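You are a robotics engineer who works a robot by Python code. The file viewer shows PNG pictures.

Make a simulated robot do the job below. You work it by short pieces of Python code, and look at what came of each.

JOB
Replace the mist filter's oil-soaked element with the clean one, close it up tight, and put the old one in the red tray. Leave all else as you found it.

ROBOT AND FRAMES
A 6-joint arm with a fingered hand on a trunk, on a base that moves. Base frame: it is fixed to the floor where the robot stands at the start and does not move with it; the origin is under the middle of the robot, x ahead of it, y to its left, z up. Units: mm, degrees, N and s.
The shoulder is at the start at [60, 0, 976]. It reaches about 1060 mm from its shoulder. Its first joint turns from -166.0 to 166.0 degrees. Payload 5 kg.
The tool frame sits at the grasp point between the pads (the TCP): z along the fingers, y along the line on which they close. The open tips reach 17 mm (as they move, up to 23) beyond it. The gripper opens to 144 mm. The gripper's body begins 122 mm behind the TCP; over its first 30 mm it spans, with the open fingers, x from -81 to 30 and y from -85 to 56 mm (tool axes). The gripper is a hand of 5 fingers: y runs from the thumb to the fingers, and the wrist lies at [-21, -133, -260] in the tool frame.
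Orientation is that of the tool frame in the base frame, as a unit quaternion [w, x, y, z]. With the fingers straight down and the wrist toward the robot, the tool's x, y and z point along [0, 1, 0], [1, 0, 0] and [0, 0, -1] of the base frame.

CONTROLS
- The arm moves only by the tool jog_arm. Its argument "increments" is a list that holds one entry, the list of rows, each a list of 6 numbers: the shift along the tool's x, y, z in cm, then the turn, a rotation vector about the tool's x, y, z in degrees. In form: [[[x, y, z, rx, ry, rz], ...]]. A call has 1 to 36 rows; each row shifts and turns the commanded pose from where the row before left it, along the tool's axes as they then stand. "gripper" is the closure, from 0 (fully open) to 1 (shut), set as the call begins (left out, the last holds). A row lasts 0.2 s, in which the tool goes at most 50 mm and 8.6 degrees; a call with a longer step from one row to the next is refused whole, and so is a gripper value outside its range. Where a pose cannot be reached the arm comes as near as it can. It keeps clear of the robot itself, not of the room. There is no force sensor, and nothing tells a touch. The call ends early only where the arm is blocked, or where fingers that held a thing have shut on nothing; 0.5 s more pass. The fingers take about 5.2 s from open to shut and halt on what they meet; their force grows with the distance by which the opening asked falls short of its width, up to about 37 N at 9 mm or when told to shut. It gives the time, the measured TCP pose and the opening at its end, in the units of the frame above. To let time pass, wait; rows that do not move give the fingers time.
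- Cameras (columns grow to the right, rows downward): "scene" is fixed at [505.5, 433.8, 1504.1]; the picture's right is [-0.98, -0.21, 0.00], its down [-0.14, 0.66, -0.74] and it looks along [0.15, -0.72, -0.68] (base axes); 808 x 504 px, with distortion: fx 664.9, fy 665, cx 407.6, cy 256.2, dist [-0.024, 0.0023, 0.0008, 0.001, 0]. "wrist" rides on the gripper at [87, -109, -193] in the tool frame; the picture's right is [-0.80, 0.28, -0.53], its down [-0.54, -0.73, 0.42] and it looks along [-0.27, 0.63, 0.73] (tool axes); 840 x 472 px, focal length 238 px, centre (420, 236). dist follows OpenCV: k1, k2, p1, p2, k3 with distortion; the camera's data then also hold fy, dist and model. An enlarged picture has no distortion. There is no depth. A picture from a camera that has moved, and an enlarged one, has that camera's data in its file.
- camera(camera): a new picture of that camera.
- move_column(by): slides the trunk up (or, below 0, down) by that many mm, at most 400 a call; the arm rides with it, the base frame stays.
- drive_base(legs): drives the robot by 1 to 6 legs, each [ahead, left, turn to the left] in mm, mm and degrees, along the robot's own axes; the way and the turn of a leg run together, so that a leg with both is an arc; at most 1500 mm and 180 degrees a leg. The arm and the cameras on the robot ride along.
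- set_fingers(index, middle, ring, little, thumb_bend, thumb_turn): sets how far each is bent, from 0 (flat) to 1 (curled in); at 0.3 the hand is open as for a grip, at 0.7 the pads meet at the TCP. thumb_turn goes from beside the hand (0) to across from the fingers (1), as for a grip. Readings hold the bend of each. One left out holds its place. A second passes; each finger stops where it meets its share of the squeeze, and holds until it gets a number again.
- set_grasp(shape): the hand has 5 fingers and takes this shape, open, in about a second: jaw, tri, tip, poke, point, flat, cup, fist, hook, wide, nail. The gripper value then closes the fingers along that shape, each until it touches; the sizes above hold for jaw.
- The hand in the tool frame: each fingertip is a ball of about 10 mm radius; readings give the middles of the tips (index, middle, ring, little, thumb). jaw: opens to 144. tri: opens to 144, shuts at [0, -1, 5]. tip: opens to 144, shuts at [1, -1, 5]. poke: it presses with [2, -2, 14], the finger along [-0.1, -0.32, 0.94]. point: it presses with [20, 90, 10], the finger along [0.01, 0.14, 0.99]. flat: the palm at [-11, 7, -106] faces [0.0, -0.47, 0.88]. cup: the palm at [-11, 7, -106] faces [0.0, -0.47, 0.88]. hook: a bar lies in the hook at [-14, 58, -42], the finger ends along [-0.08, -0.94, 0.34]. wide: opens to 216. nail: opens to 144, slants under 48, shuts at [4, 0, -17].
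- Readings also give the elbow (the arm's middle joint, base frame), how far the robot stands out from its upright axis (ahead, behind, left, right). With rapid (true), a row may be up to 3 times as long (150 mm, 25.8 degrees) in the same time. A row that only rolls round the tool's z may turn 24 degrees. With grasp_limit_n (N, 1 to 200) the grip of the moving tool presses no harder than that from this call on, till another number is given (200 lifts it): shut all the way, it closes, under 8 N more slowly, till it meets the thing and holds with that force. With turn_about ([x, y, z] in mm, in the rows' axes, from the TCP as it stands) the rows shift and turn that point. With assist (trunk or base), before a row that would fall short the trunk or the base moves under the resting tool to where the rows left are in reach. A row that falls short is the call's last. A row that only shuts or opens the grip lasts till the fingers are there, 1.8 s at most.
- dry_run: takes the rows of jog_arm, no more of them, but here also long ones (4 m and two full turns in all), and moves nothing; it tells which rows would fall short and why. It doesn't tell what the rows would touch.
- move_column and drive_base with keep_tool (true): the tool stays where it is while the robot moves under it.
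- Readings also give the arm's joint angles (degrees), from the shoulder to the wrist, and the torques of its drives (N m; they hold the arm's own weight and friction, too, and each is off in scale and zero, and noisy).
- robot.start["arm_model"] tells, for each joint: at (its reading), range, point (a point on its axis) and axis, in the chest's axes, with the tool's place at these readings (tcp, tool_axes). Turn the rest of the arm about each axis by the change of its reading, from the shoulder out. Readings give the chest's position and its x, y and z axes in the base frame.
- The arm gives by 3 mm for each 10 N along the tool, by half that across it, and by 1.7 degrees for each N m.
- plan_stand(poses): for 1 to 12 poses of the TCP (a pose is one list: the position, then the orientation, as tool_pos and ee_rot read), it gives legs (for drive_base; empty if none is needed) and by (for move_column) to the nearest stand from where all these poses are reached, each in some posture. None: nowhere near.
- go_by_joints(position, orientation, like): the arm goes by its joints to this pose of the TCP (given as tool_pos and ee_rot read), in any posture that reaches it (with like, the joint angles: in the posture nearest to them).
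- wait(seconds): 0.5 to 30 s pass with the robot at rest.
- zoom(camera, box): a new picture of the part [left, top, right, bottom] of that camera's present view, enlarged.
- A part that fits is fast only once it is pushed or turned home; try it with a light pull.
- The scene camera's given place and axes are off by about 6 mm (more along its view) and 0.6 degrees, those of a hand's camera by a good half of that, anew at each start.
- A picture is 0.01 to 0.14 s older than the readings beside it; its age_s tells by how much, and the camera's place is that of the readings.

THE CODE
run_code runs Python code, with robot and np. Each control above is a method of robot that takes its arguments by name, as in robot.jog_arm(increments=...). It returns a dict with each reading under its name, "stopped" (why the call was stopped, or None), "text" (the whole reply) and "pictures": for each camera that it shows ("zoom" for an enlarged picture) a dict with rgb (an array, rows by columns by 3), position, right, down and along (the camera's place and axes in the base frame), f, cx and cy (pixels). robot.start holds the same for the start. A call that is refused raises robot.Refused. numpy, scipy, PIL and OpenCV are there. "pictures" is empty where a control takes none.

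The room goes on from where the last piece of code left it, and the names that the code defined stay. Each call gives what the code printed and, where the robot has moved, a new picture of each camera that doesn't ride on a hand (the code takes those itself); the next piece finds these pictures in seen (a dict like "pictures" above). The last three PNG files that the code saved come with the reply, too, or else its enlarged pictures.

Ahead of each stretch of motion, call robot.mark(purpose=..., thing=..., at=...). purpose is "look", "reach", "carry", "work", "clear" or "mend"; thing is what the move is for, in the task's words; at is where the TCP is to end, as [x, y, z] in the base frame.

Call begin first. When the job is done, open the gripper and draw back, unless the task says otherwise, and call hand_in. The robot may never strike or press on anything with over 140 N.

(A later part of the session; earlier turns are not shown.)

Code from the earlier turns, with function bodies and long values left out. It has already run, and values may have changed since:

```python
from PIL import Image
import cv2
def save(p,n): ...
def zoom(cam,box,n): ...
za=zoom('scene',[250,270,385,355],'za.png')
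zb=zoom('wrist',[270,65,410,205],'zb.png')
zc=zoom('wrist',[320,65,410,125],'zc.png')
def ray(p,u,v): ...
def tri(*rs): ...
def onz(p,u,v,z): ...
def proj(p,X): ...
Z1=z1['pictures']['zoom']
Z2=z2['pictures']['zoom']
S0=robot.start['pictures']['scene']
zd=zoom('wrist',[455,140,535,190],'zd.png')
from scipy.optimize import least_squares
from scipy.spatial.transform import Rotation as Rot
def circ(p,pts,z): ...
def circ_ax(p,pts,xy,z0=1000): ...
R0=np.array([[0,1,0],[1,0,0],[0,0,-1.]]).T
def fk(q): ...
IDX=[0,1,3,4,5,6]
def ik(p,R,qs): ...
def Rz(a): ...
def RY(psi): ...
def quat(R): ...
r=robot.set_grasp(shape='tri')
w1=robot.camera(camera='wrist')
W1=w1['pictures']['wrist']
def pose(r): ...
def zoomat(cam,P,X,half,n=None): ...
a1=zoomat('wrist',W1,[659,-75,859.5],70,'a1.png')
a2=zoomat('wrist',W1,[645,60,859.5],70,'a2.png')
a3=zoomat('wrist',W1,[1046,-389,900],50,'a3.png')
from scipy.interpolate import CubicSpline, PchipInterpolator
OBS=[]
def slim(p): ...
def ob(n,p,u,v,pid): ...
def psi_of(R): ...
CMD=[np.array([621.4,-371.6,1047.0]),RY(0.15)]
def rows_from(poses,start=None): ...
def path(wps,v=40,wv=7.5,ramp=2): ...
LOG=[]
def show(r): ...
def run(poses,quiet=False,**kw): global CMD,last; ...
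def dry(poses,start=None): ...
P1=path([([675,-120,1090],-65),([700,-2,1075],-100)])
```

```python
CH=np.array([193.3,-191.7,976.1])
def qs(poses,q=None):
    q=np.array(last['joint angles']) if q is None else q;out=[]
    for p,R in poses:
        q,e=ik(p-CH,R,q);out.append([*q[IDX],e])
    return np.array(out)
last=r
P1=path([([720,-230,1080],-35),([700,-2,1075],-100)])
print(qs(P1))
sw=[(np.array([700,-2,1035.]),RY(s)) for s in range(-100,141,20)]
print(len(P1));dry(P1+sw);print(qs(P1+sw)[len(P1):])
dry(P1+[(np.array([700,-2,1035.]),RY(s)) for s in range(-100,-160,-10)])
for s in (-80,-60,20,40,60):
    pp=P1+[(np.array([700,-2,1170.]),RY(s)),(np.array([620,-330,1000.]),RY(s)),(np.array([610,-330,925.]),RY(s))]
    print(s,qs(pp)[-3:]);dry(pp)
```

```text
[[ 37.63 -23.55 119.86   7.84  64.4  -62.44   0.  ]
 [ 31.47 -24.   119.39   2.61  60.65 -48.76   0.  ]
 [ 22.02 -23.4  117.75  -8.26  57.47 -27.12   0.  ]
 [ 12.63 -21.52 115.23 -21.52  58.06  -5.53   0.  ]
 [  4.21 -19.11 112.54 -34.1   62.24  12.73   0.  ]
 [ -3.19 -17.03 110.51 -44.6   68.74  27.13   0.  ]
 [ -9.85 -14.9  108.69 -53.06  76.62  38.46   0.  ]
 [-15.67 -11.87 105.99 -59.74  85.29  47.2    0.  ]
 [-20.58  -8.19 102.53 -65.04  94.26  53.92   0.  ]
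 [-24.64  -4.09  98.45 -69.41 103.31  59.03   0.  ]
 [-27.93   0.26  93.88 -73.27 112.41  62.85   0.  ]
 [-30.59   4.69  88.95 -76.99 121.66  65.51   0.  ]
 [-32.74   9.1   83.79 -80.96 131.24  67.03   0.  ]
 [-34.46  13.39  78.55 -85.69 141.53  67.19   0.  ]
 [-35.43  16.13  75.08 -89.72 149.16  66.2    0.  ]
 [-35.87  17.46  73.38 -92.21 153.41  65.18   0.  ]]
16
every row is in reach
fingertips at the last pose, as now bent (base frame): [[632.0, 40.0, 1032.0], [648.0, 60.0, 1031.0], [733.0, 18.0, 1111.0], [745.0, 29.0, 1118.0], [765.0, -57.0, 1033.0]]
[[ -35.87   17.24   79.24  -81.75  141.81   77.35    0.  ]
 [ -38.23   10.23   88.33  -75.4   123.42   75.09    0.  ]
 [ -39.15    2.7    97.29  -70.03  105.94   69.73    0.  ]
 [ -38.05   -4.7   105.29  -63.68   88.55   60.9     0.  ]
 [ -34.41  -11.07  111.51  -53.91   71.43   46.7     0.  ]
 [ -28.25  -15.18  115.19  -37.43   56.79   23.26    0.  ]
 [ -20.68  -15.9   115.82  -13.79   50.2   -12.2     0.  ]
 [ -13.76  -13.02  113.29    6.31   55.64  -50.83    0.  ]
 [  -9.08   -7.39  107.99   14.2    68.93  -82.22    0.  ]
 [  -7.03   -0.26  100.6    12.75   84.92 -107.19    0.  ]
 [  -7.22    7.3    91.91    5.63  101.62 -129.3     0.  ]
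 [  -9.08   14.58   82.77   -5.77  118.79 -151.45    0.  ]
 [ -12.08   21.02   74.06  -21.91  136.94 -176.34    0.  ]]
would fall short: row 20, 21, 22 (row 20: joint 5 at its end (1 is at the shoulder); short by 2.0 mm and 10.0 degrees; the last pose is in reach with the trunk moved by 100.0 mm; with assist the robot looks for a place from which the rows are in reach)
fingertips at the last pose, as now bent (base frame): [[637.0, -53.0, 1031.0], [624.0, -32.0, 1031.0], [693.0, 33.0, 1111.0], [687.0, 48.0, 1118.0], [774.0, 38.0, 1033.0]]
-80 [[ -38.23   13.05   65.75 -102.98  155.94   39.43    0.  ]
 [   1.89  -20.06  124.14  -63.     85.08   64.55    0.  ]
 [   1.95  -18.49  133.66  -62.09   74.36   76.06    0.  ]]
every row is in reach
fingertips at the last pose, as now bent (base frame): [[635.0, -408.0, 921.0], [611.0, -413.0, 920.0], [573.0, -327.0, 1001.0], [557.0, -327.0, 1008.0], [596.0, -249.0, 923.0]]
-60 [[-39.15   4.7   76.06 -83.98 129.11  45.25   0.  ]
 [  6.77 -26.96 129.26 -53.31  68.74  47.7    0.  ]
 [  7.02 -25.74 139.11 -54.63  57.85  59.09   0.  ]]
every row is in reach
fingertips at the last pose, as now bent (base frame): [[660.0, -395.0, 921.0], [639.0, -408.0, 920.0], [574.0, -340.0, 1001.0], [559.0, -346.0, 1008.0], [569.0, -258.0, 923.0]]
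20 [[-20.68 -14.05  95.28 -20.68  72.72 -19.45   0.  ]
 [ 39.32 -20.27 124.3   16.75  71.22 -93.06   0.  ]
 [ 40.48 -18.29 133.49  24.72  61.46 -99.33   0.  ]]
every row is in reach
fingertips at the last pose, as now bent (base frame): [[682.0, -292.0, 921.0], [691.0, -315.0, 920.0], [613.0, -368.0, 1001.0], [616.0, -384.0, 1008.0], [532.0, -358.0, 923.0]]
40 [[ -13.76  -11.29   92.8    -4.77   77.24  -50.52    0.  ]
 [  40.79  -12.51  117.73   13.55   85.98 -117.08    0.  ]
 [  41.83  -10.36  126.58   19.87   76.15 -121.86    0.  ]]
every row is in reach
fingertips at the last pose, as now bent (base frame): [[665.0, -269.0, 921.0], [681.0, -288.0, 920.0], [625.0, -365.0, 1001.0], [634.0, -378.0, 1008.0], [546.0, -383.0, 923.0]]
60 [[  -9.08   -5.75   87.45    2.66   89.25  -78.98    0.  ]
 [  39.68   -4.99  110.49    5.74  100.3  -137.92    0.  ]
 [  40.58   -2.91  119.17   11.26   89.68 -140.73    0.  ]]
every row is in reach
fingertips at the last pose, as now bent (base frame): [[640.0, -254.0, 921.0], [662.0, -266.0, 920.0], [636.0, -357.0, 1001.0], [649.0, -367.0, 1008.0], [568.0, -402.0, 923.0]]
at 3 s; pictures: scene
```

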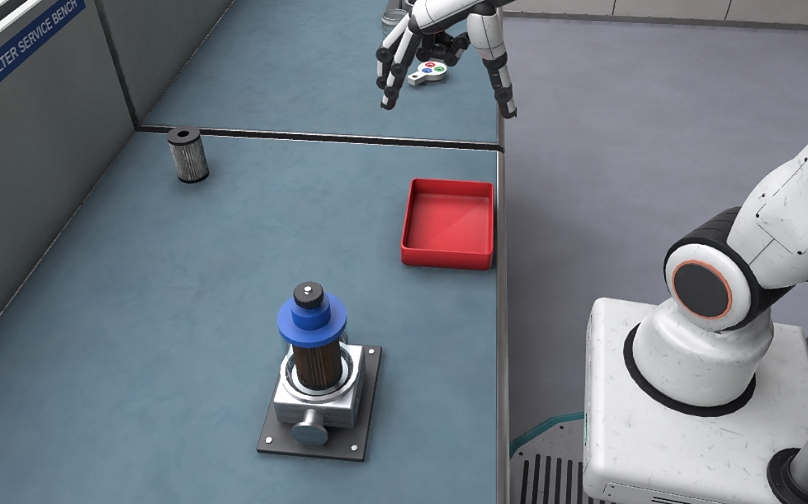

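```python
PTS={'stud':np.array([699.5,-2.2,1034.1]),'bPP':np.array([740.06,71.1,860]),'bMP':np.array([644.8,60.5,859.5]),'bMM':np.array([659.4,-74.7,859.5]),'bPM':np.array([754.7,-64.1,860]),'clean':np.array([1046.7,-388.9,931.6])}
SHOTS={};POSES={}
def shots(pid,names,half=50):
    w_=robot.camera(camera='wrist');Wp=w_['pictures']['wrist'];SHOTS[pid]={'W':Wp};POSES[pid]={k:v for k,v in w_.items() if k!='pictures'}
    for n in names:
        u,v=proj(Wp,PTS[n])[0]
        if (PTS[n]-Wp['position'])@Wp['along']>0 and 0<u<840 and 0<v<472: SHOTS[pid][n]=zoomat('wrist',Wp,PTS[n],half)
    return Wp
P1=path([([720,-230,1080],-35),([700,-2,1075],-100)])
run(P1[:8],gripper=0.5)
save(shots(2,PTS),'w2.png')
run(P1[8:])
save(shots(3,PTS),'w3.png')
print(SHOTS[2].keys(),SHOTS[3].keys())
```

```text
t 5.0 pos [ 722.3 -176.3 1080.6] err [2.51 0.58 0.65] psi -50.0 roterr [-0.28 -0.23 -0.77] w 71.5 stopped None
  tips [[11.9, 45.0, 5.3], [-11.7, 45.7, 5.6], [0.0, -47.9, 4.4]] q [-16.0, -11.6, 0.0, 105.5, -60.5, 85.9, 47.7] tq [1.79, -14.15, 1.46, -16.34, -3.3, -2.15, 0.0]
t 7.8 pos [ 701.8   -2.8 1076.8] err [ 1.8 -0.8  1.8] psi -100.2 roterr [ 0.02  0.23 -0.21] w 71.7 stopped None
  tips [[11.5, 45.8, 6.5], [-11.7, 45.7, 5.6], [0.0, -47.9, 4.4]] q [-35.8, 17.5, 0.0, 72.8, -93.2, 154.5, 63.8] tq [1.95, -26.25, 1.4, -13.22, -2.5, -1.52, -0.02]
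dict_keys(['W', 'stud', 'bPP', 'bMM', 'bPM', 'clean']) dict_keys(['W', 'stud', 'bPP', 'bMP', 'bMM', 'bPM', 'clean'])
at 8 s; pictures: scene, w2.png, w3.png
```

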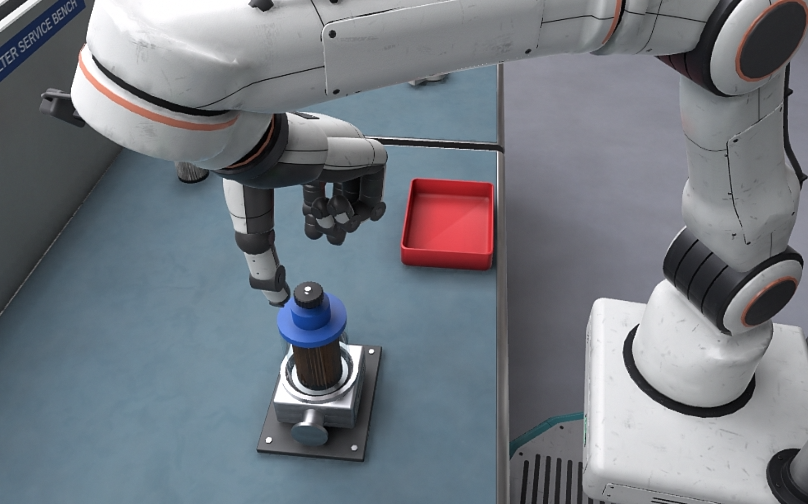

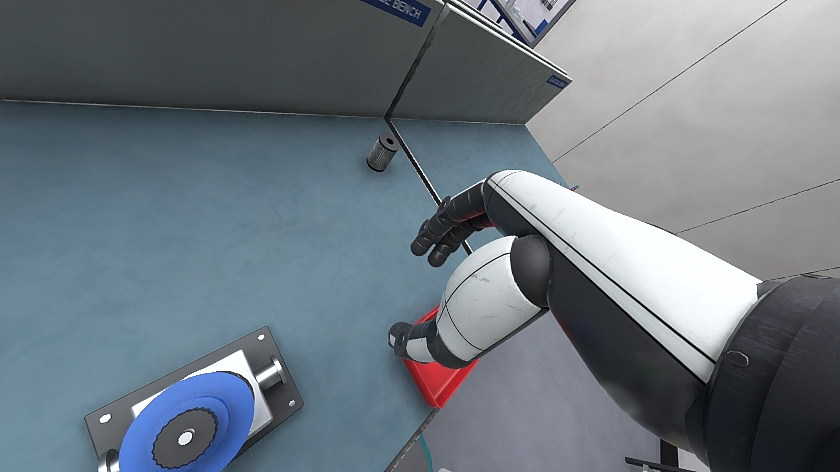

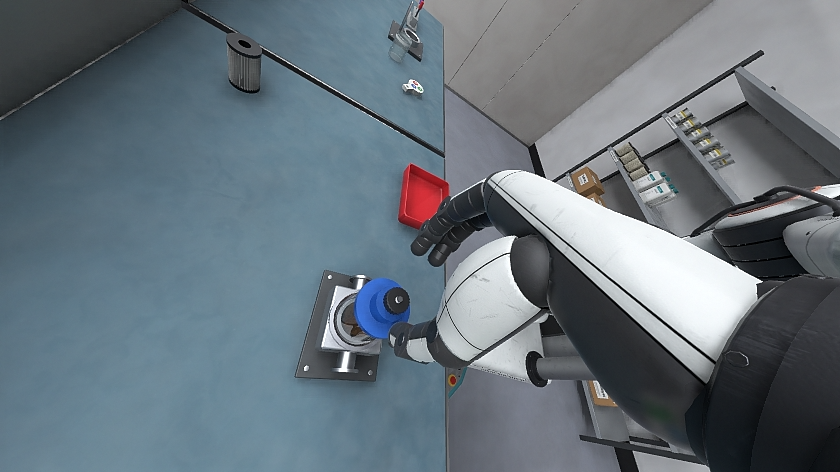

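```python
def crop(p,c,h=70,sc=2,label=''):
    im=cv2.getRectSubPix(np.ascontiguousarray(p['rgb']),(2*h,2*h),(float(round(c[0]))-0.5,float(round(c[1]))-0.5));im=cv2.resize(im,None,fx=sc,fy=sc,interpolation=cv2.INTER_CUBIC)
    cv2.putText(im,label,(3,14),0,0.45,(255,255,0),1);return im
def blob(p,c,dark=False,rad=60,thr=None):
    g=cv2.GaussianBlur(p['rgb'].astype(np.float32).min(2) if not dark else p['rgb'].astype(np.float32).max(2),(0,0),0.8)
    yy,xx=np.mgrid[:g.shape[0],:g.shape[1]];m=(xx-c[0])**2+(yy-c[1])**2<rad**2
    if dark: b=(g<g[m].min()+(thr or 22))&m
    else: b=(g>g[m].max()*(thr or 0.8))&m
    b=cv2.morphologyEx(b.astype(np.uint8),cv2.MORPH_OPEN,np.ones((3,3),np.uint8))
    n,l,st,ce=cv2.connectedComponentsWithStats(b)
    if n<2: return np.array(c)
    sc=[st[i,4]/(1+(np.linalg.norm(ce[i]-c)/25)**2) for i in range(1,n)];return ce[1+int(np.argmax(sc))]
def sheet(items,n='sheet.png',cols=4):
    ims=[]
    for p,c,lab in items:
        im=crop(p,c,label=lab+' %.0f,%.0f'%tuple(c));cv2.drawMarker(im,(141,141),(255,0,0),cv2.MARKER_CROSS,9,1);ims.append(im)
    while len(ims)%cols: ims.append(ims[0]*0)
    Image.fromarray(np.vstack([np.hstack(ims[i:i+cols]) for i in range(0,len(ims),cols)])).save(n)
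items=[];F={}
for pid in (2,3):
    for n,p in SHOTS[pid].items():
        if n=='W':continue
        c=blob(p,proj(p,PTS[n])[0],dark=n=='clean');F[pid,n]=c;items.append((p,c,f'{pid} {n}'))
sheet(items)
```

```text
at 8 s; pictures: sheet.png
```

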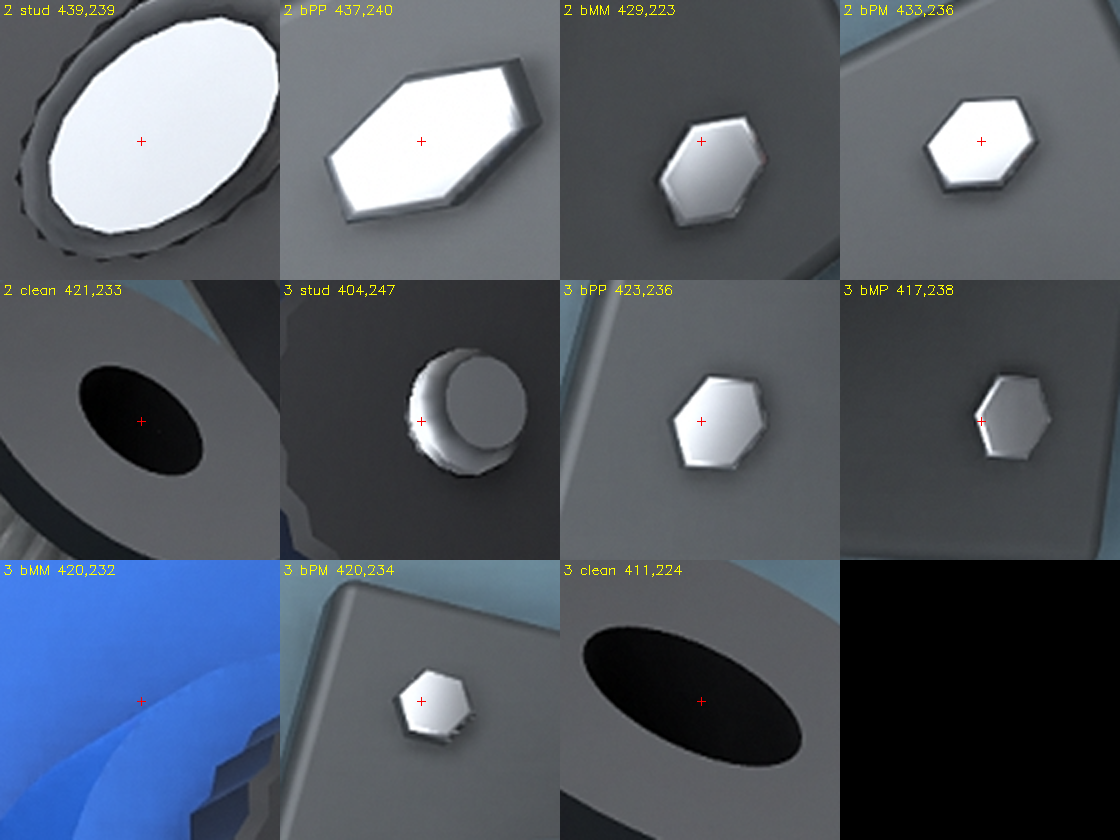

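```python
for (pid,n),d in {(2,'stud'):(23,-16),(2,'bPP'):(0,0),(2,'bMM'):(11,28),(2,'bPM'):(0,0),(2,'clean'):(0,0),(3,'stud'):(65,-19),(3,'bPP'):(17,0),(3,'bMP'):(32,-4),(3,'bPM'):(13,2),(3,'clean'):(-9,-5)}.items():
    c=np.round(F[pid,n])+np.array(d)/2;ob(n,SHOTS[pid][n],*c,pid)
def corr(p,d):
    M=np.array([p['right'],p['down'],p['along']]).T;M2=M@Rot.from_rotvec(d[3:6],degrees=True).as_matrix()
    q=dict(p);q['position']=p['position']+M@d[:3];q['right'],q['down'],q['along']=M2.T;return q
def ba(verbose=True,sp=0.4,sr=0.08):
    global DW,DS,DP
    names=sorted({o[0] for o in OBS});pids=sorted({o[4] for o in OBS if o[4]!='S'})
    def un(x): return x[:6],x[6:12],dict(zip(names,x[12:12+3*len(names)].reshape(-1,3))),dict(zip(pids,x[12+3*len(names):].reshape(-1,6)))
    def f(x):
        dw,ds,P,dp=un(x);res=[]
        for n,p,u,v,pid in OBS:
            q=corr(p,ds if pid=='S' else dw+dp[pid]);res+=list((proj(q,P[n])[0]-[u,v])/1.2)
        res+=list(dw/[3,3,3,.35,.35,.35])+list(ds/[6,6,9,.6,.6,.6])
        for k in pids: res+=list(dp[k]/np.array([sp,sp,sp,sr,sr,sr])/(2 if k==0 else 1))
        return np.array(res)
    r_=least_squares(f,np.r_[np.zeros(12),np.ravel([PTS[n] for n in names]),np.zeros(6*len(pids))])
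    DW,DS,P,DP=un(r_.x);sd=un(np.sqrt(np.diag(np.linalg.inv(r_.jac.T@r_.jac))));PTS.update(P)
    if verbose:
        print('cost',2*r_.cost,'DW',DW,sd[0],'DS',DS,sd[1])
        for n in names: print(n,P[n],sd[2][n])
        for k in pids: print(k,DP[k])
        print(r_.fun[:2*len(OBS)])
ba()
CW=lambda p:corr(p,DW);CS=lambda p:corr(p,DS)
for k in POSES: print(POSES[k]['tool_pos'],POSES[k]['ee_rot'],POSES[k]['chest position'], fk(np.array(POSES[k]['joint angles']))[0]+POSES[k]['chest position'])
```

```text
cost 13.003649928053697 DW [-2.85  0.35 -1.75 -0.04  0.12  0.06] [1.66 1.44 2.14 0.13 0.11 0.13] DS [ 0.15 -1.47 -3.38  0.02 -0.11 -0.05] [2.36 2.62 3.1  0.15 0.15 0.15]
bMM [659.43 -73.43 860.23] [0.87 0.83 3.13]
bMP [644.52  62.01 860.29] [1.14 1.1  3.15]
bPM [755.14 -63.02 859.75] [0.79 0.78 3.39]
bPP [740.23  72.52 860.42] [1.05 1.04 3.19]
clean [1051.28 -390.4   930.21] [1.35 1.07 3.41]
stud [ 699.79   -0.68 1034.74] [0.87 0.78 2.91]
0 [ 0.01 -0.29  0.17  0.02 -0.12 -0.  ]
1 [-0.01  0.2   0.2  -0.08 -0.01 -0.04]
2 [ 0.03 -0.06 -0.49  0.12 -0.    0.05]
3 [-0.07 -0.06  0.21 -0.05  0.05 -0.01]
[-0.02 -0.01 -0.04 -0.09 -0.12 -0.14 -0.05  0.23 -0.08 -0.08 -0.02 -0.14  0.4   0.27  0.74 -0.3  -0.07  0.   -0.3   0.1   0.39 -0.01 -0.12  0.11
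 -0.36  0.28  0.05  0.31 -0.01 -0.35 -0.16  0.31  0.01 -0.07  0.15 -0.89 -0.51 -0.47  0.43  0.5  -0.14 -0.12  0.05  0.08  0.28  0.06]
Traceback (most recent call last):
  File "code13", line 26, in <module>
    for k in POSES: print(POSES[k]['tool_pos'],POSES[k]['ee_rot'],POSES[k]['chest position'], fk(np.array(POSES[k]['joint angles']))[0]+POSES[k]['chest position'])
                          ~~~~~~~~^^^^^^^^^^^^
KeyError: 'tool_pos'
at 8 s; pictures: none, as the robot has not moved
```

```python
def tipsW(r=None):
    r=r or last;p,R=pose(r);return p+np.array(r['fingertips'])@R.T
def sphere(q,c,rad):
    d=c-q['position'];L=np.linalg.norm(d);d/=L;a=np.cross(d,[0,0,1.]);a/=np.linalg.norm(a);b=np.cross(d,a);t=np.linspace(0,2*np.pi,40)
    return c-d*rad**2/L+rad*np.sqrt(1-(rad/L)**2)*(np.outer(np.cos(t),a)+np.outer(np.sin(t),b))
def ring(c,rad,n=48,ax=None):
    t=np.linspace(0,2*np.pi,n,endpoint=False);P=rad*np.c_[np.cos(t),np.sin(t),0*t]
    if ax is not None: P=Rot.align_vectors([ax],[[0,0,1]])[0].apply(P)
    return np.array(c)+P
def overlay(q,sets,n):
    im=q['rgb'].copy()
    for k,P in enumerate(sets):
        col=[(255,0,0),(0,255,0),(255,255,0),(0,255,255),(255,0,255),(255,128,0)][k%6]
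        for u,v in proj(q,P):
            if abs(u)<5000 and abs(v)<5000: cv2.circle(im,(int(u*16),int(v*16)),18,col,-1,cv2.LINE_AA,4)
    Image.fromarray(im).save(n)
T=tipsW();print(T)
b1=CS(zoomat('scene',S0,T[[0,1,4]].mean(0)+[0,10,0],90));overlay(b1,[sphere(b1,T[i],10) for i in (0,1,4)],'b1.png')
b2=CW(zoomat('wrist',SHOTS[3]['W'],T[[0,4]].mean(0),120));overlay(b2,[sphere(b2,T[i],10) for i in (0,1,4)],'b2.png')
b3=CW(zoomat('wrist',SHOTS[3]['W'],PTS['stud'],70));sx=PTS['stud']
overlay(b3,[ring(sx-[0,0,4.4],15),ring(sx-[0,0,20.5],20),ring(sx-[0,0,40],20),ring(sx-[0,0,40],36)],'b3.png')
```

```text
[[ 704.97  -49.91 1070.27]
 [ 682.16  -45.7  1071.26]
 [ 669.05   13.9  1154.94]
 [ 652.19   18.26 1163.61]
 [ 710.28   44.34 1072.38]]
at 8 s; pictures: b1.png, b2.png, b3.png
```

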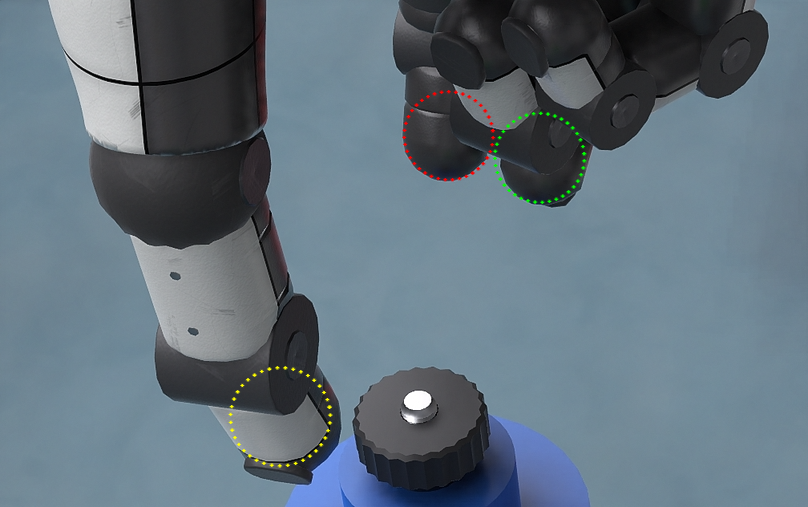

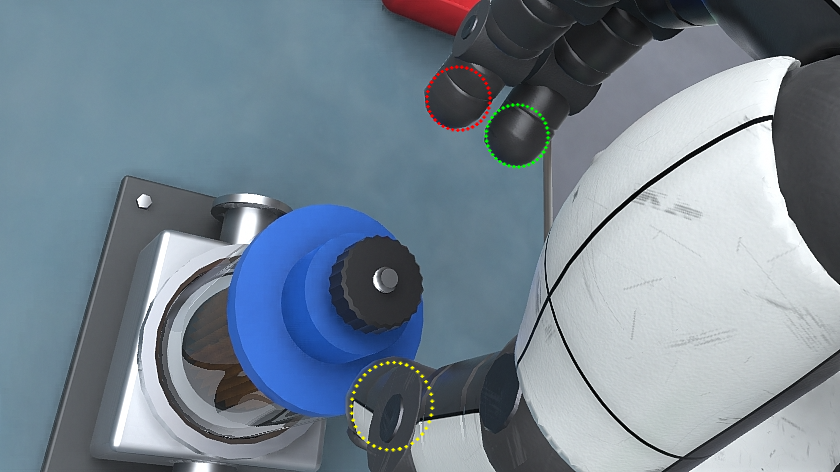

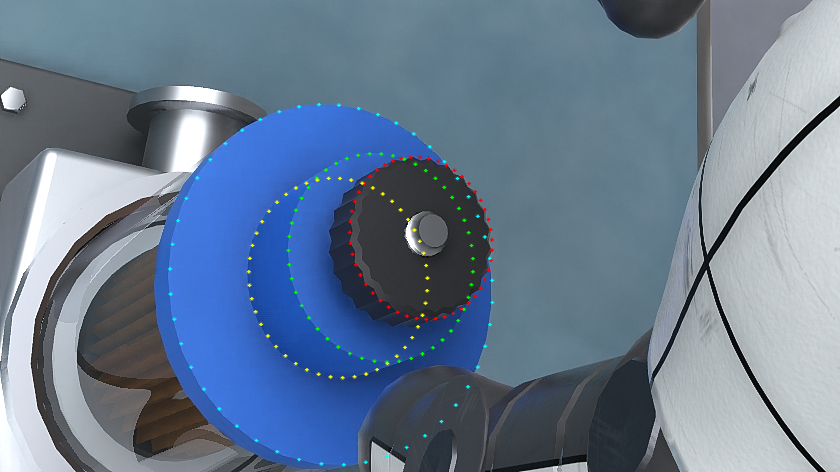

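```python
d=robot.dry_run(increments=[[[0,0,0,0,0,0]]]);print(d['text']);print(d.keys());print(tipsW());print(last['text']);print(POSES[3])
for c,l in LOG:
    print(l['tool_pos'],np.array(l['chest axes']).T@fk(np.array(l['joint angles']))[0]+l['chest position'],l['chest position'],l['chest axes'])
```

```text
every row is in reach
fingertips at the last pose, as now bent (base frame): [[705.0, -50.0, 1070.0], [682.0, -46.0, 1070.0], [669.0, 13.0, 1154.0], [653.0, 18.0, 1163.0], [710.0, 43.0, 1072.0]]
dict_keys(['stopped', 'text', 'every row is in reach', 'fingertips at the last pose, as now bent (base frame)', 'pictures'])
[[ 704.97  -49.91 1070.27]
 [ 682.16  -45.7  1071.26]
 [ 669.05   13.9  1154.94]
 [ 652.19   18.26 1163.61]
 [ 710.28   44.34 1072.38]]
time: 7.8
tool_pos: [701.8, -2.8, 1076.8]
ee_rot: [0.0, 0.996, -0.089, -0.002]
grip_width: 71.7
shape: tri
bend: [0.5, 0.5, 0.95, 0.96, 0.5, 1.0]
fingertips: [[11.5, 45.8, 6.5], [-11.7, 45.7, 5.6], [-35.5, -10.6, -78.0], [-52.9, -11.9, -86.6], [0.0, -47.9, 4.4]]
joint angles: [-35.8, 17.5, 0.0, 72.8, -93.2, 154.5, 63.8]
joint torques: [1.95, -26.25, 1.4, -13.22, -2.5, -1.52, -0.02]
elbow: [372.7, -111.9, 1299.8]
joints allow a turn about the tool's z of: [0.0, -230.0]
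trunk travel left (down, up): [-385.0, 205.0]
robot x, y, heading: [190.8, -188.1, -0.2]
stands out: [635.0, 319.0, 391.0, 319.0]
chest position: [193.1, -190.0, 974.2]
chest axes: [[1.0, -0.0031, -0.0008], [0.0031, 1.0, -0.0011], [0.0008, 0.0011, 1.0]]
{'stopped': None, 'text': 'taken', 'taken': ''}
[722.3, -176.3, 1080.6] [ 721.07 -176.94 1080.53] [192.8, -190.5, 974.2] [[1.0, -0.0032, -0.0005], [0.0032, 1.0, -0.0006], [0.0005, 0.0006, 1.0]]
[701.8, -2.8, 1076.8] [ 700.64   -1.86 1075.98] [193.1, -190.0, 974.2] [[1.0, -0.0031, -0.0008], [0.0031, 1.0, -0.0011], [0.0008, 0.0011, 1.0]]
at 8 s; pictures: scene
```

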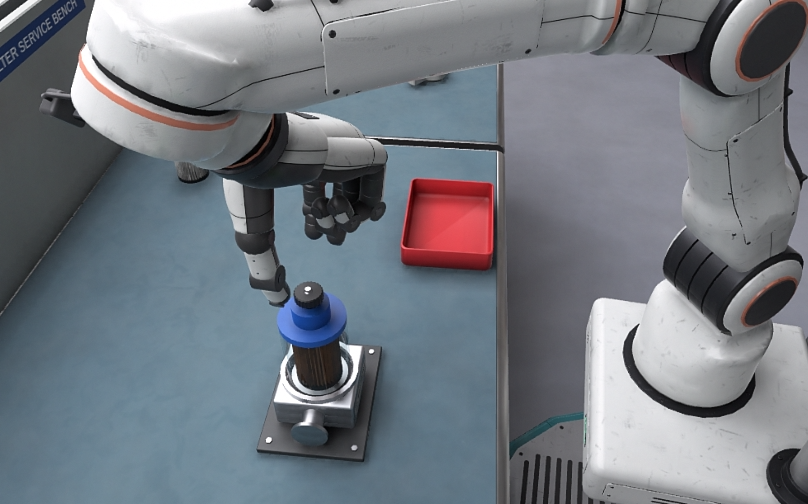

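```python
KEY='fingertips at the last pose, as now bent (base frame)'
def sync(set_=True):
    global CMD
    A=[];B=[];ft=np.array(last['fingertips'])
    for s in [(0,0,0),(4.03,0.07,-3.02),(-4.05,0.04,-3.06),(0.08,4.02,-0.04),(0.02,-4.05,-0.08),(0.05,0.05,-6.05)]:
        d=robot.dry_run(increments=[[[*s,0,0,0]]])
        if 'every row' not in d['text']: continue
        A+=list(ft+10*np.array(s));B+=d[KEY]
    A=np.array(A);B=np.array(B);R=Rot.align_vectors(B-B.mean(0),A-A.mean(0))[0].as_matrix();p=B.mean(0)-R@A.mean(0)
    pm,Rm=pose(last)
    print('cmd',p,'vs book',p-CMD[0],Rot.from_matrix(R@CMD[1].T).as_rotvec(degrees=True),'vs measured',p-pm,Rot.from_matrix(R@Rm.T).as_rotvec(degrees=True),'rms %.2f'%np.std(A@R.T+p-B),len(A))
    if set_: CMD=[p,R]
sync()
```

```text
cmd [ 701.89   -3.46 1076.32] vs book [ 1.89 -1.46  1.32] [ 0.02  0.41 -0.35] vs measured [ 0.09 -0.66 -0.48] [ 0.    0.19 -0.14] rms 0.43 15
at 8 s; pictures: scene
```

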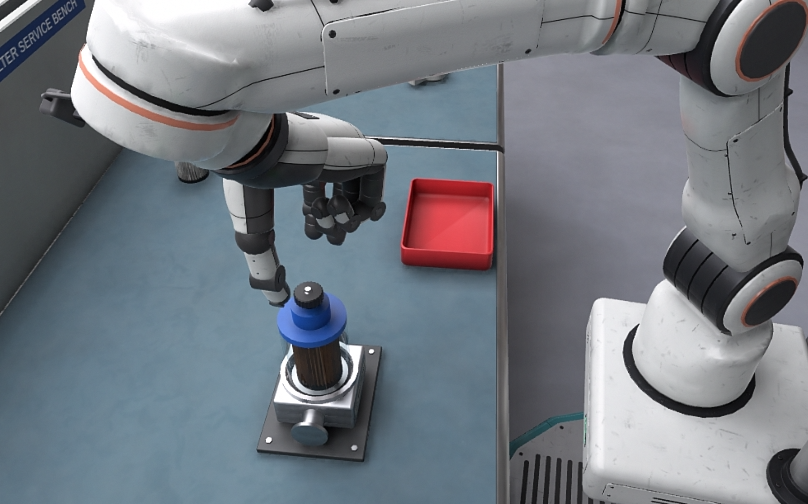

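```python
AX=PTS['stud'][:2].copy()
def at(psi,z,off=(0,0.9),xy=None):
    xy=AX if xy is None else xy
    return np.array([*xy,z])-RY(psi)@np.array([*off,0])
robot.mark(purpose='reach',thing='knurled nut of the mist filter',at=list(at(-100,1031)))
run(path([(at(-100,1031),-100)],v=20,ramp=1),gripper=0.66)
def hold(n=1): return [(CMD[0].copy(),CMD[1].copy())]*n
run(hold(),gripper=1)
def look(X=None,hs=70,hw=70,tag=''):
    global LS,LW,LWF
    X=PTS['stud']-[0,0,8] if X is None else X
    LS=CS(zoomat('scene',S0,X,hs,f's{tag}.png'))
    LWF=robot.camera(camera='wrist')['pictures']['wrist'];LW=CW(zoomat('wrist',CW(LWF),X,hw,f'w{tag}.png'))
look();sync(False)
```

```text
t 9.0 pos [ 700.6   -0.1 1031. ] err [ 0.66 -0.31  0.  ] psi -100.2 roterr [ 0.09 -0.24 -0.21] w 47.7 stopped None
  tips [[11.6, 32.2, 4.9], [-11.9, 31.3, 3.1], [-0.5, -29.6, 2.9]] q [-36.2, 17.1, 0.0, 79.7, -81.0, 140.9, 78.6] tq [2.01, -26.23, 1.33, -13.71, -2.45, -0.73, -0.07]
t 10.9 pos [ 700.4   -0.2 1031.2] err [ 0.46 -0.41  0.2 ] psi -100.2 roterr [-0.23  0.02 -0.21] w 19.9 stopped None
  tips [[13.2, 18.0, 6.7], [-11.5, 22.3, 5.8], [0.0, -21.9, 3.9]] q [-36.2, 17.3, 0.0, 79.5, -81.6, 141.6, 78.0] tq [1.85, -25.22, 1.49, -13.76, -2.48, -0.62, -0.08]
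cmd [ 700.15    1.08 1030.97] vs book [ 0.21  0.87 -0.03] [ 0.07 -0.38 -0.05] vs measured [-0.25  1.28 -0.23] [ 0.3  -0.4   0.16] rms 0.49 30
at 11 s; pictures: scene, s.png, w.png
```

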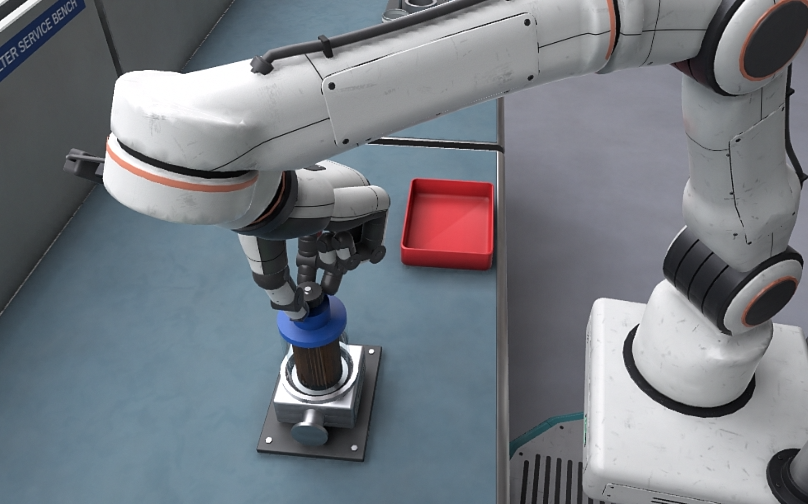

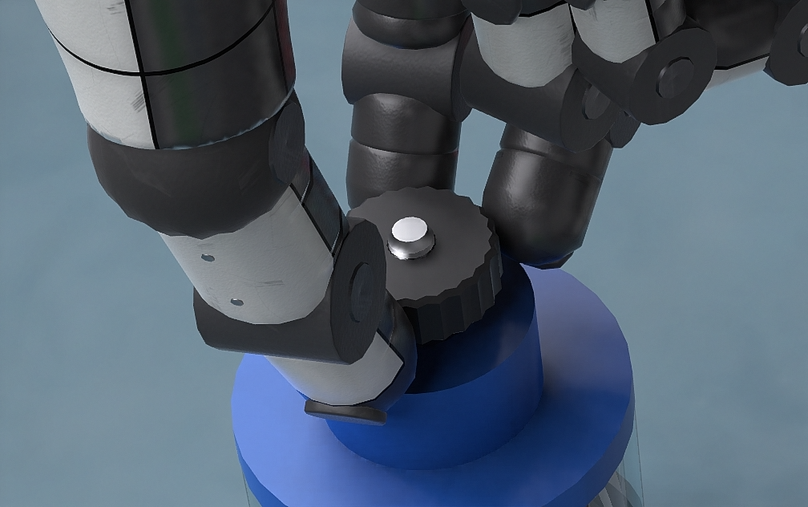

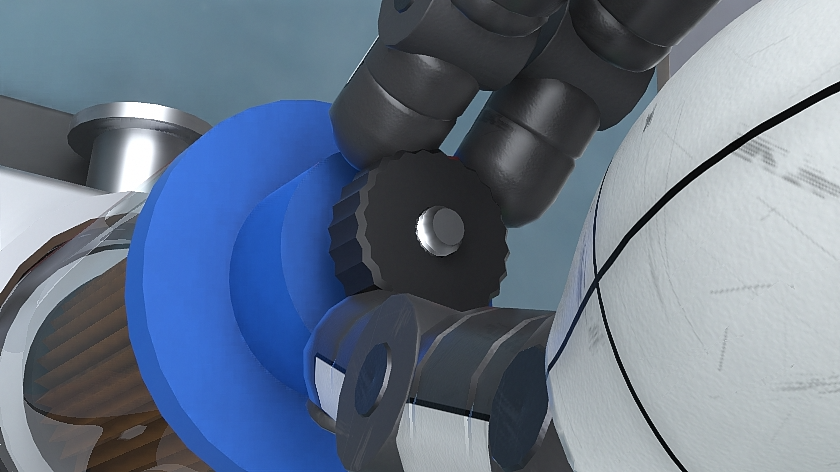

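```python
def sync(set_=True,pos=True):
    global CMD
    ft=np.array(last['fingertips']);Sft=np.array([(100,100,100),(100,-100,-100),(-100,100,-100),(-100,-100,100.)])*0.7
    B=np.array([robot.dry_run(increments=[[[*map(float,s),0,0,0]]])[KEY] for s in Sft]).mean(1)
    R=Rot.align_vectors(B-B.mean(0),Sft*10)[0].as_matrix();p=B.mean(0)-R@ft.mean(0)
    pm,Rm=pose(last)
    print('cmd',p,'vs book',p-CMD[0],Rot.from_matrix(R@CMD[1].T).as_rotvec(degrees=True),'vs measured',p-pm,Rot.from_matrix(R@Rm.T).as_rotvec(degrees=True))
    if set_: CMD=[p if pos else CMD[0],R]
sync()
G0=(LS,LW)
def twist(a,b,z0,z1,step=12,off=(0,0.5)):
    n=1
    while True:
        wgt=np.array([min(1,(i+1)/3,(n-i)/3) for i in range(n)])
        if wgt.sum()*step>=abs(b-a):break
        n+=1
    return [(at(a+(b-a)*s,z0+(z1-z0)*s,off),RY(a+(b-a)*s)) for s in np.cumsum(wgt)/wgt.sum()]
robot.mark(purpose='work',thing='unscrew the knurled nut',at=list(at(125,1032)))
run(twist(-100,125,1031,1032))
look();sync(False)
```

```text
cmd [ 700.21    1.09 1031.04] vs book [0.27 0.89 0.04] [-0.01 -0.37  0.03] vs measured [-0.19  1.29 -0.16] [ 0.22 -0.39  0.25]
t 15.4 pos [ 700.6   -1.  1031.6] err [ 0.53  0.09 -0.4 ] psi 124.8 roterr [ 0.43 -0.22 -0.2 ] w 18.4 stopped None
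  tips [[12.2, 19.0, 5.4], [-15.4, 21.1, 6.4], [-0.8, -20.6, 3.8]] q [-9.7, 15.7, 0.0, 81.5, -8.3, 122.1, -157.1] tq [1.53, -27.48, 1.37, -15.47, 3.45, 2.86, -0.03]
cmd [ 699.83   -1.84 1033.08] vs book [-0.25 -0.75  1.08] [ 0.   -0.01 -0.05] vs measured [-0.77 -0.84  1.48] [-0.43  0.22  0.14]
at 15 s; pictures: scene, s.png, w.png
```

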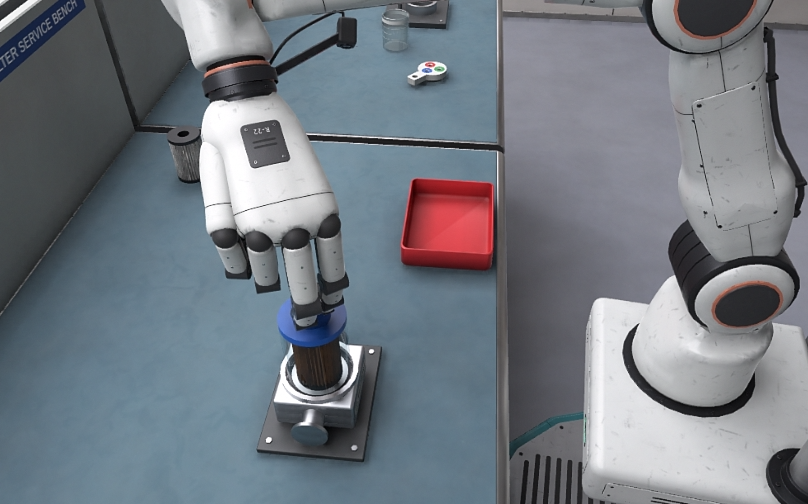

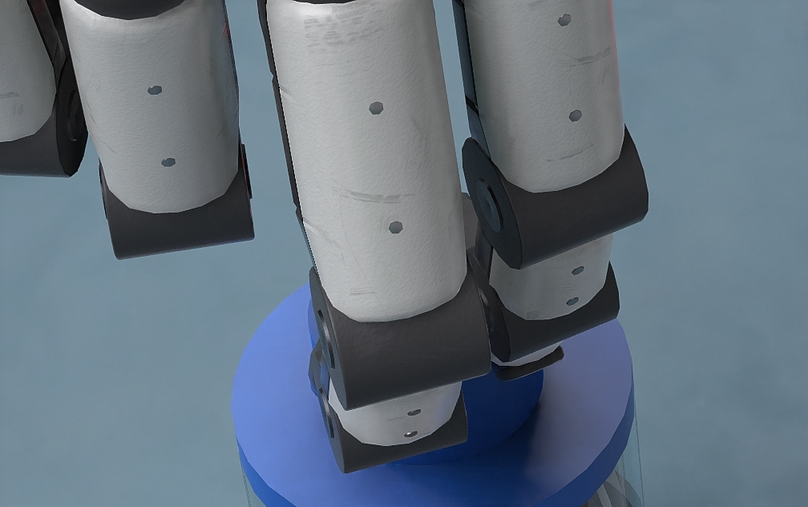

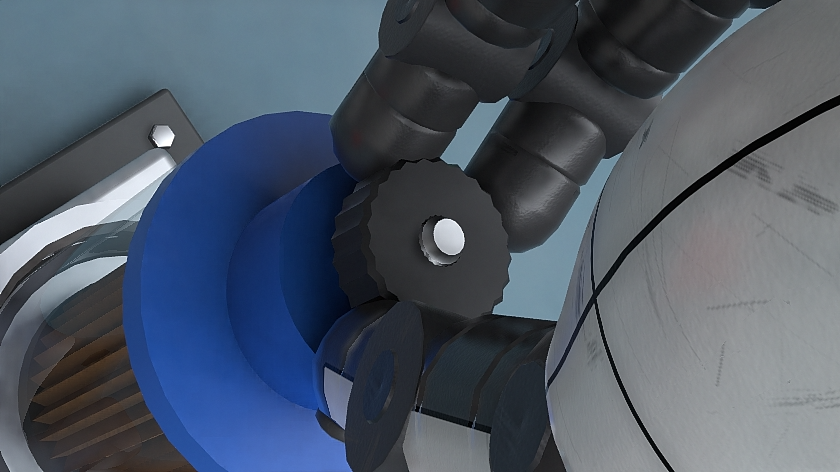

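```python
shots(4,PTS)
run(hold()+twist(125,-100,1032,1031.8,step=20),gripper=0.68)
sync(False)
zz=zoom('scene',[250,270,385,355],'zz.png')
a=za['rgb'][40:260,240:470];b=zz['rgb'][40:260,240:470]
Image.fromarray(cv2.resize(np.hstack([a,b]),None,fx=3,fy=3,interpolation=cv2.INTER_CUBIC)).save('cmp.png')
items=[]
for n,p in SHOTS[4].items():
    if n=='W':continue
    c=proj(CW(p),PTS[n])[0];F[4,n]=c;items.append((p,c,f'4 {n}'))
sheet(items)
```

```text
t 20.4 pos [ 700.6   -1.1 1033.1] err [ 0.73 -0.91  1.3 ] psi -100.1 roterr [ 0.1  -0.12 -0.1 ] w 47.2 stopped None
  tips [[12.2, 33.1, 6.8], [-11.8, 33.7, 6.0], [0.6, -35.0, 4.4]] q [-36.1, 16.8, 0.0, 79.7, -81.3, 141.2, 78.1] tq [2.22, -25.39, 1.17, -13.72, -2.7, -0.67, -0.06]
cmd [ 699.41   -0.15 1033.34] vs book [-0.46  0.04  1.54] [ 0.01 -0.01 -0.05] vs measured [-1.19  0.95  0.24] [-0.1   0.12  0.05]
at 20 s; pictures: scene, zz.png, cmp.png, sheet.png
```

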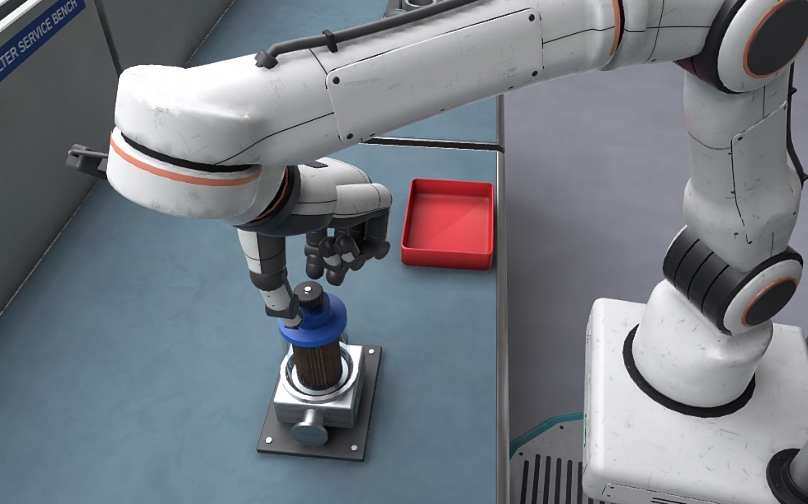

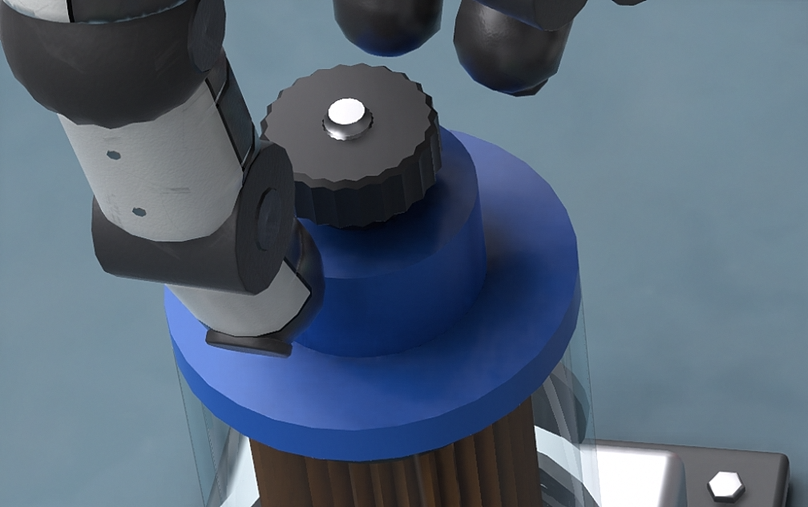

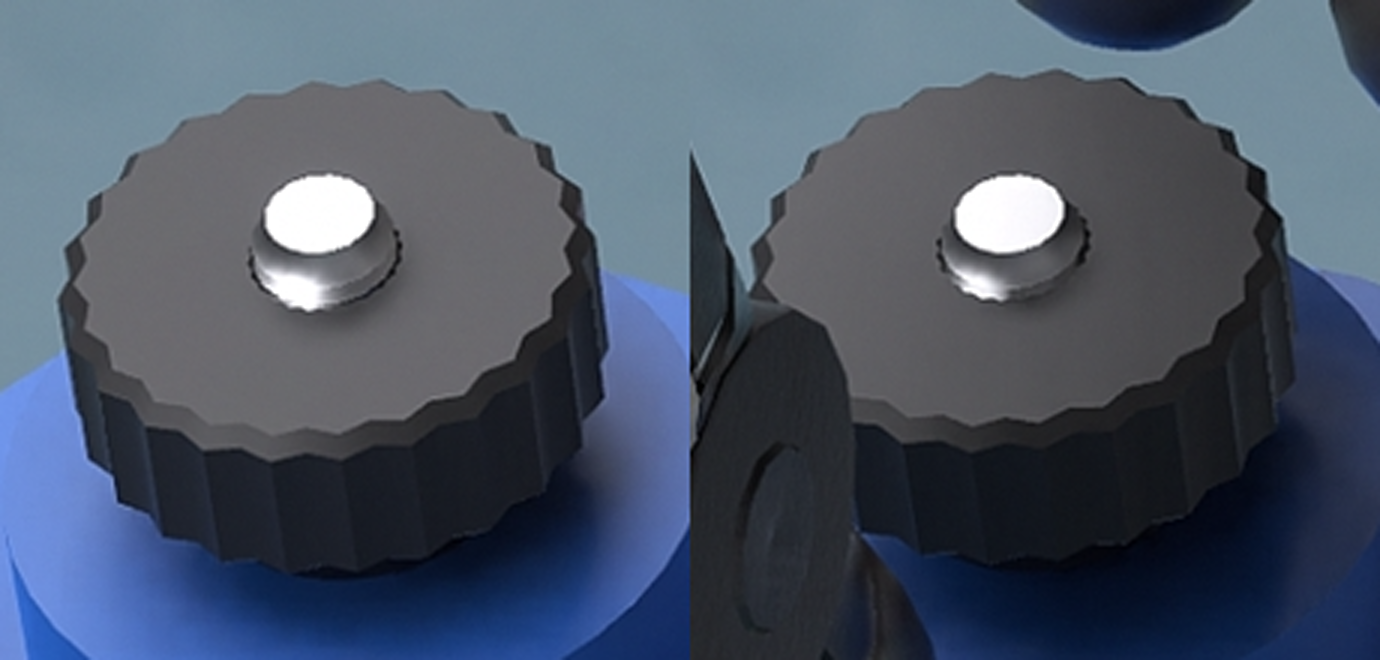

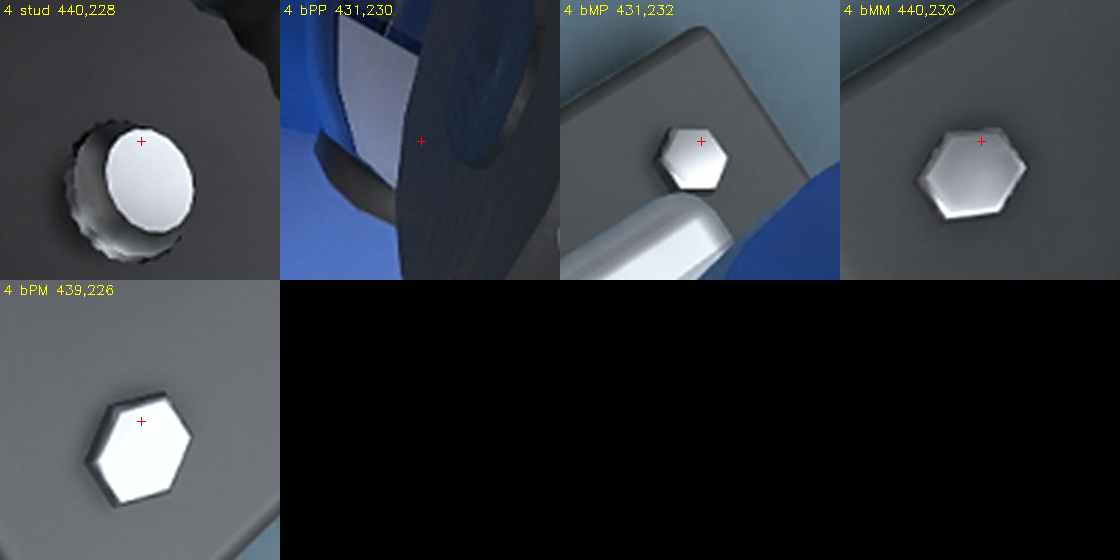

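```python
for (pid,n),d in {(4,'stud'):(9,39),(4,'bMP'):(-3,17),(4,'bMM'):(-7,31),(4,'bPM'):(3,29)}.items():
    c=np.round(F[pid,n])+np.array(d)/2;ob(n,SHOTS[pid][n],*c,pid)
ba()
shots(5,PTS)
items=[]
for n,p in SHOTS[5].items():
    if n=='W':continue
    c=proj(CW(p),PTS[n])[0];F[5,n]=c;items.append((p,c,f'5 {n}'))
sheet(items)
T=tipsW()
b1=CS(zz);overlay(b1,[sphere(b1,T[i],10) for i in (0,1,4)],'b1.png')
b2=CW(zoomat('wrist',SHOTS[5]['W'],T[[0,4]].mean(0),100));overlay(b2,[sphere(b2,T[i],10) for i in (0,1,4)],'b2.png')
```

```text
cost 20.25785408140201 DW [-2.97 -0.9  -1.05 -0.11  0.16  0.1 ] [1.53 1.22 2.05 0.08 0.08 0.09] DS [-2.08 -2.81 -1.62 -0.01 -0.02 -0.02] [1.53 2.43 2.69 0.11 0.12 0.12]
bMM [660.42 -73.87 861.15] [0.4  0.39 2.98]
bMP [645.58  61.12 861.35] [0.54 0.57 2.99]
bPM [755.81 -63.4  861.61] [0.42 0.4  3.05]
bPP [741.15  71.54 861.83] [0.52 0.56 3.01]
clean [1050.58 -390.33  931.04] [1.27 1.02 3.06]
stud [ 700.86   -1.36 1035.54] [0.36 0.38 2.83]
0 [ 0.68 -0.52  0.44  0.04 -0.14  0.03]
1 [ 0.06  0.24  0.14 -0.07 -0.02 -0.05]
2 [ 0.07  0.1  -0.52  0.12 -0.    0.04]
3 [-0.32 -0.07  0.14 -0.03  0.03 -0.01]
4 [-0.04 -0.16  0.11 -0.03  0.04  0.02]
[-0.12 -0.04  0.35 -0.37 -0.11 -0.41  0.13  0.19  0.19 -0.03  0.12  0.35  0.32  0.57  0.75 -0.05 -0.05 -0.   -0.75  0.03  0.74  0.03 -0.37  0.14
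 -0.28  0.27  0.11  0.41  0.09 -0.25  0.01 -0.05 -0.55  0.11  0.42 -0.84 -1.08 -0.47  0.28  0.67  0.12 -0.13  0.48 -0.02  0.24 -0.02 -0.26 -0.37
  0.3   0.75  0.31 -0.7  -0.23  0.43]
at 20 s; pictures: sheet.png, b1.png, b2.png
```

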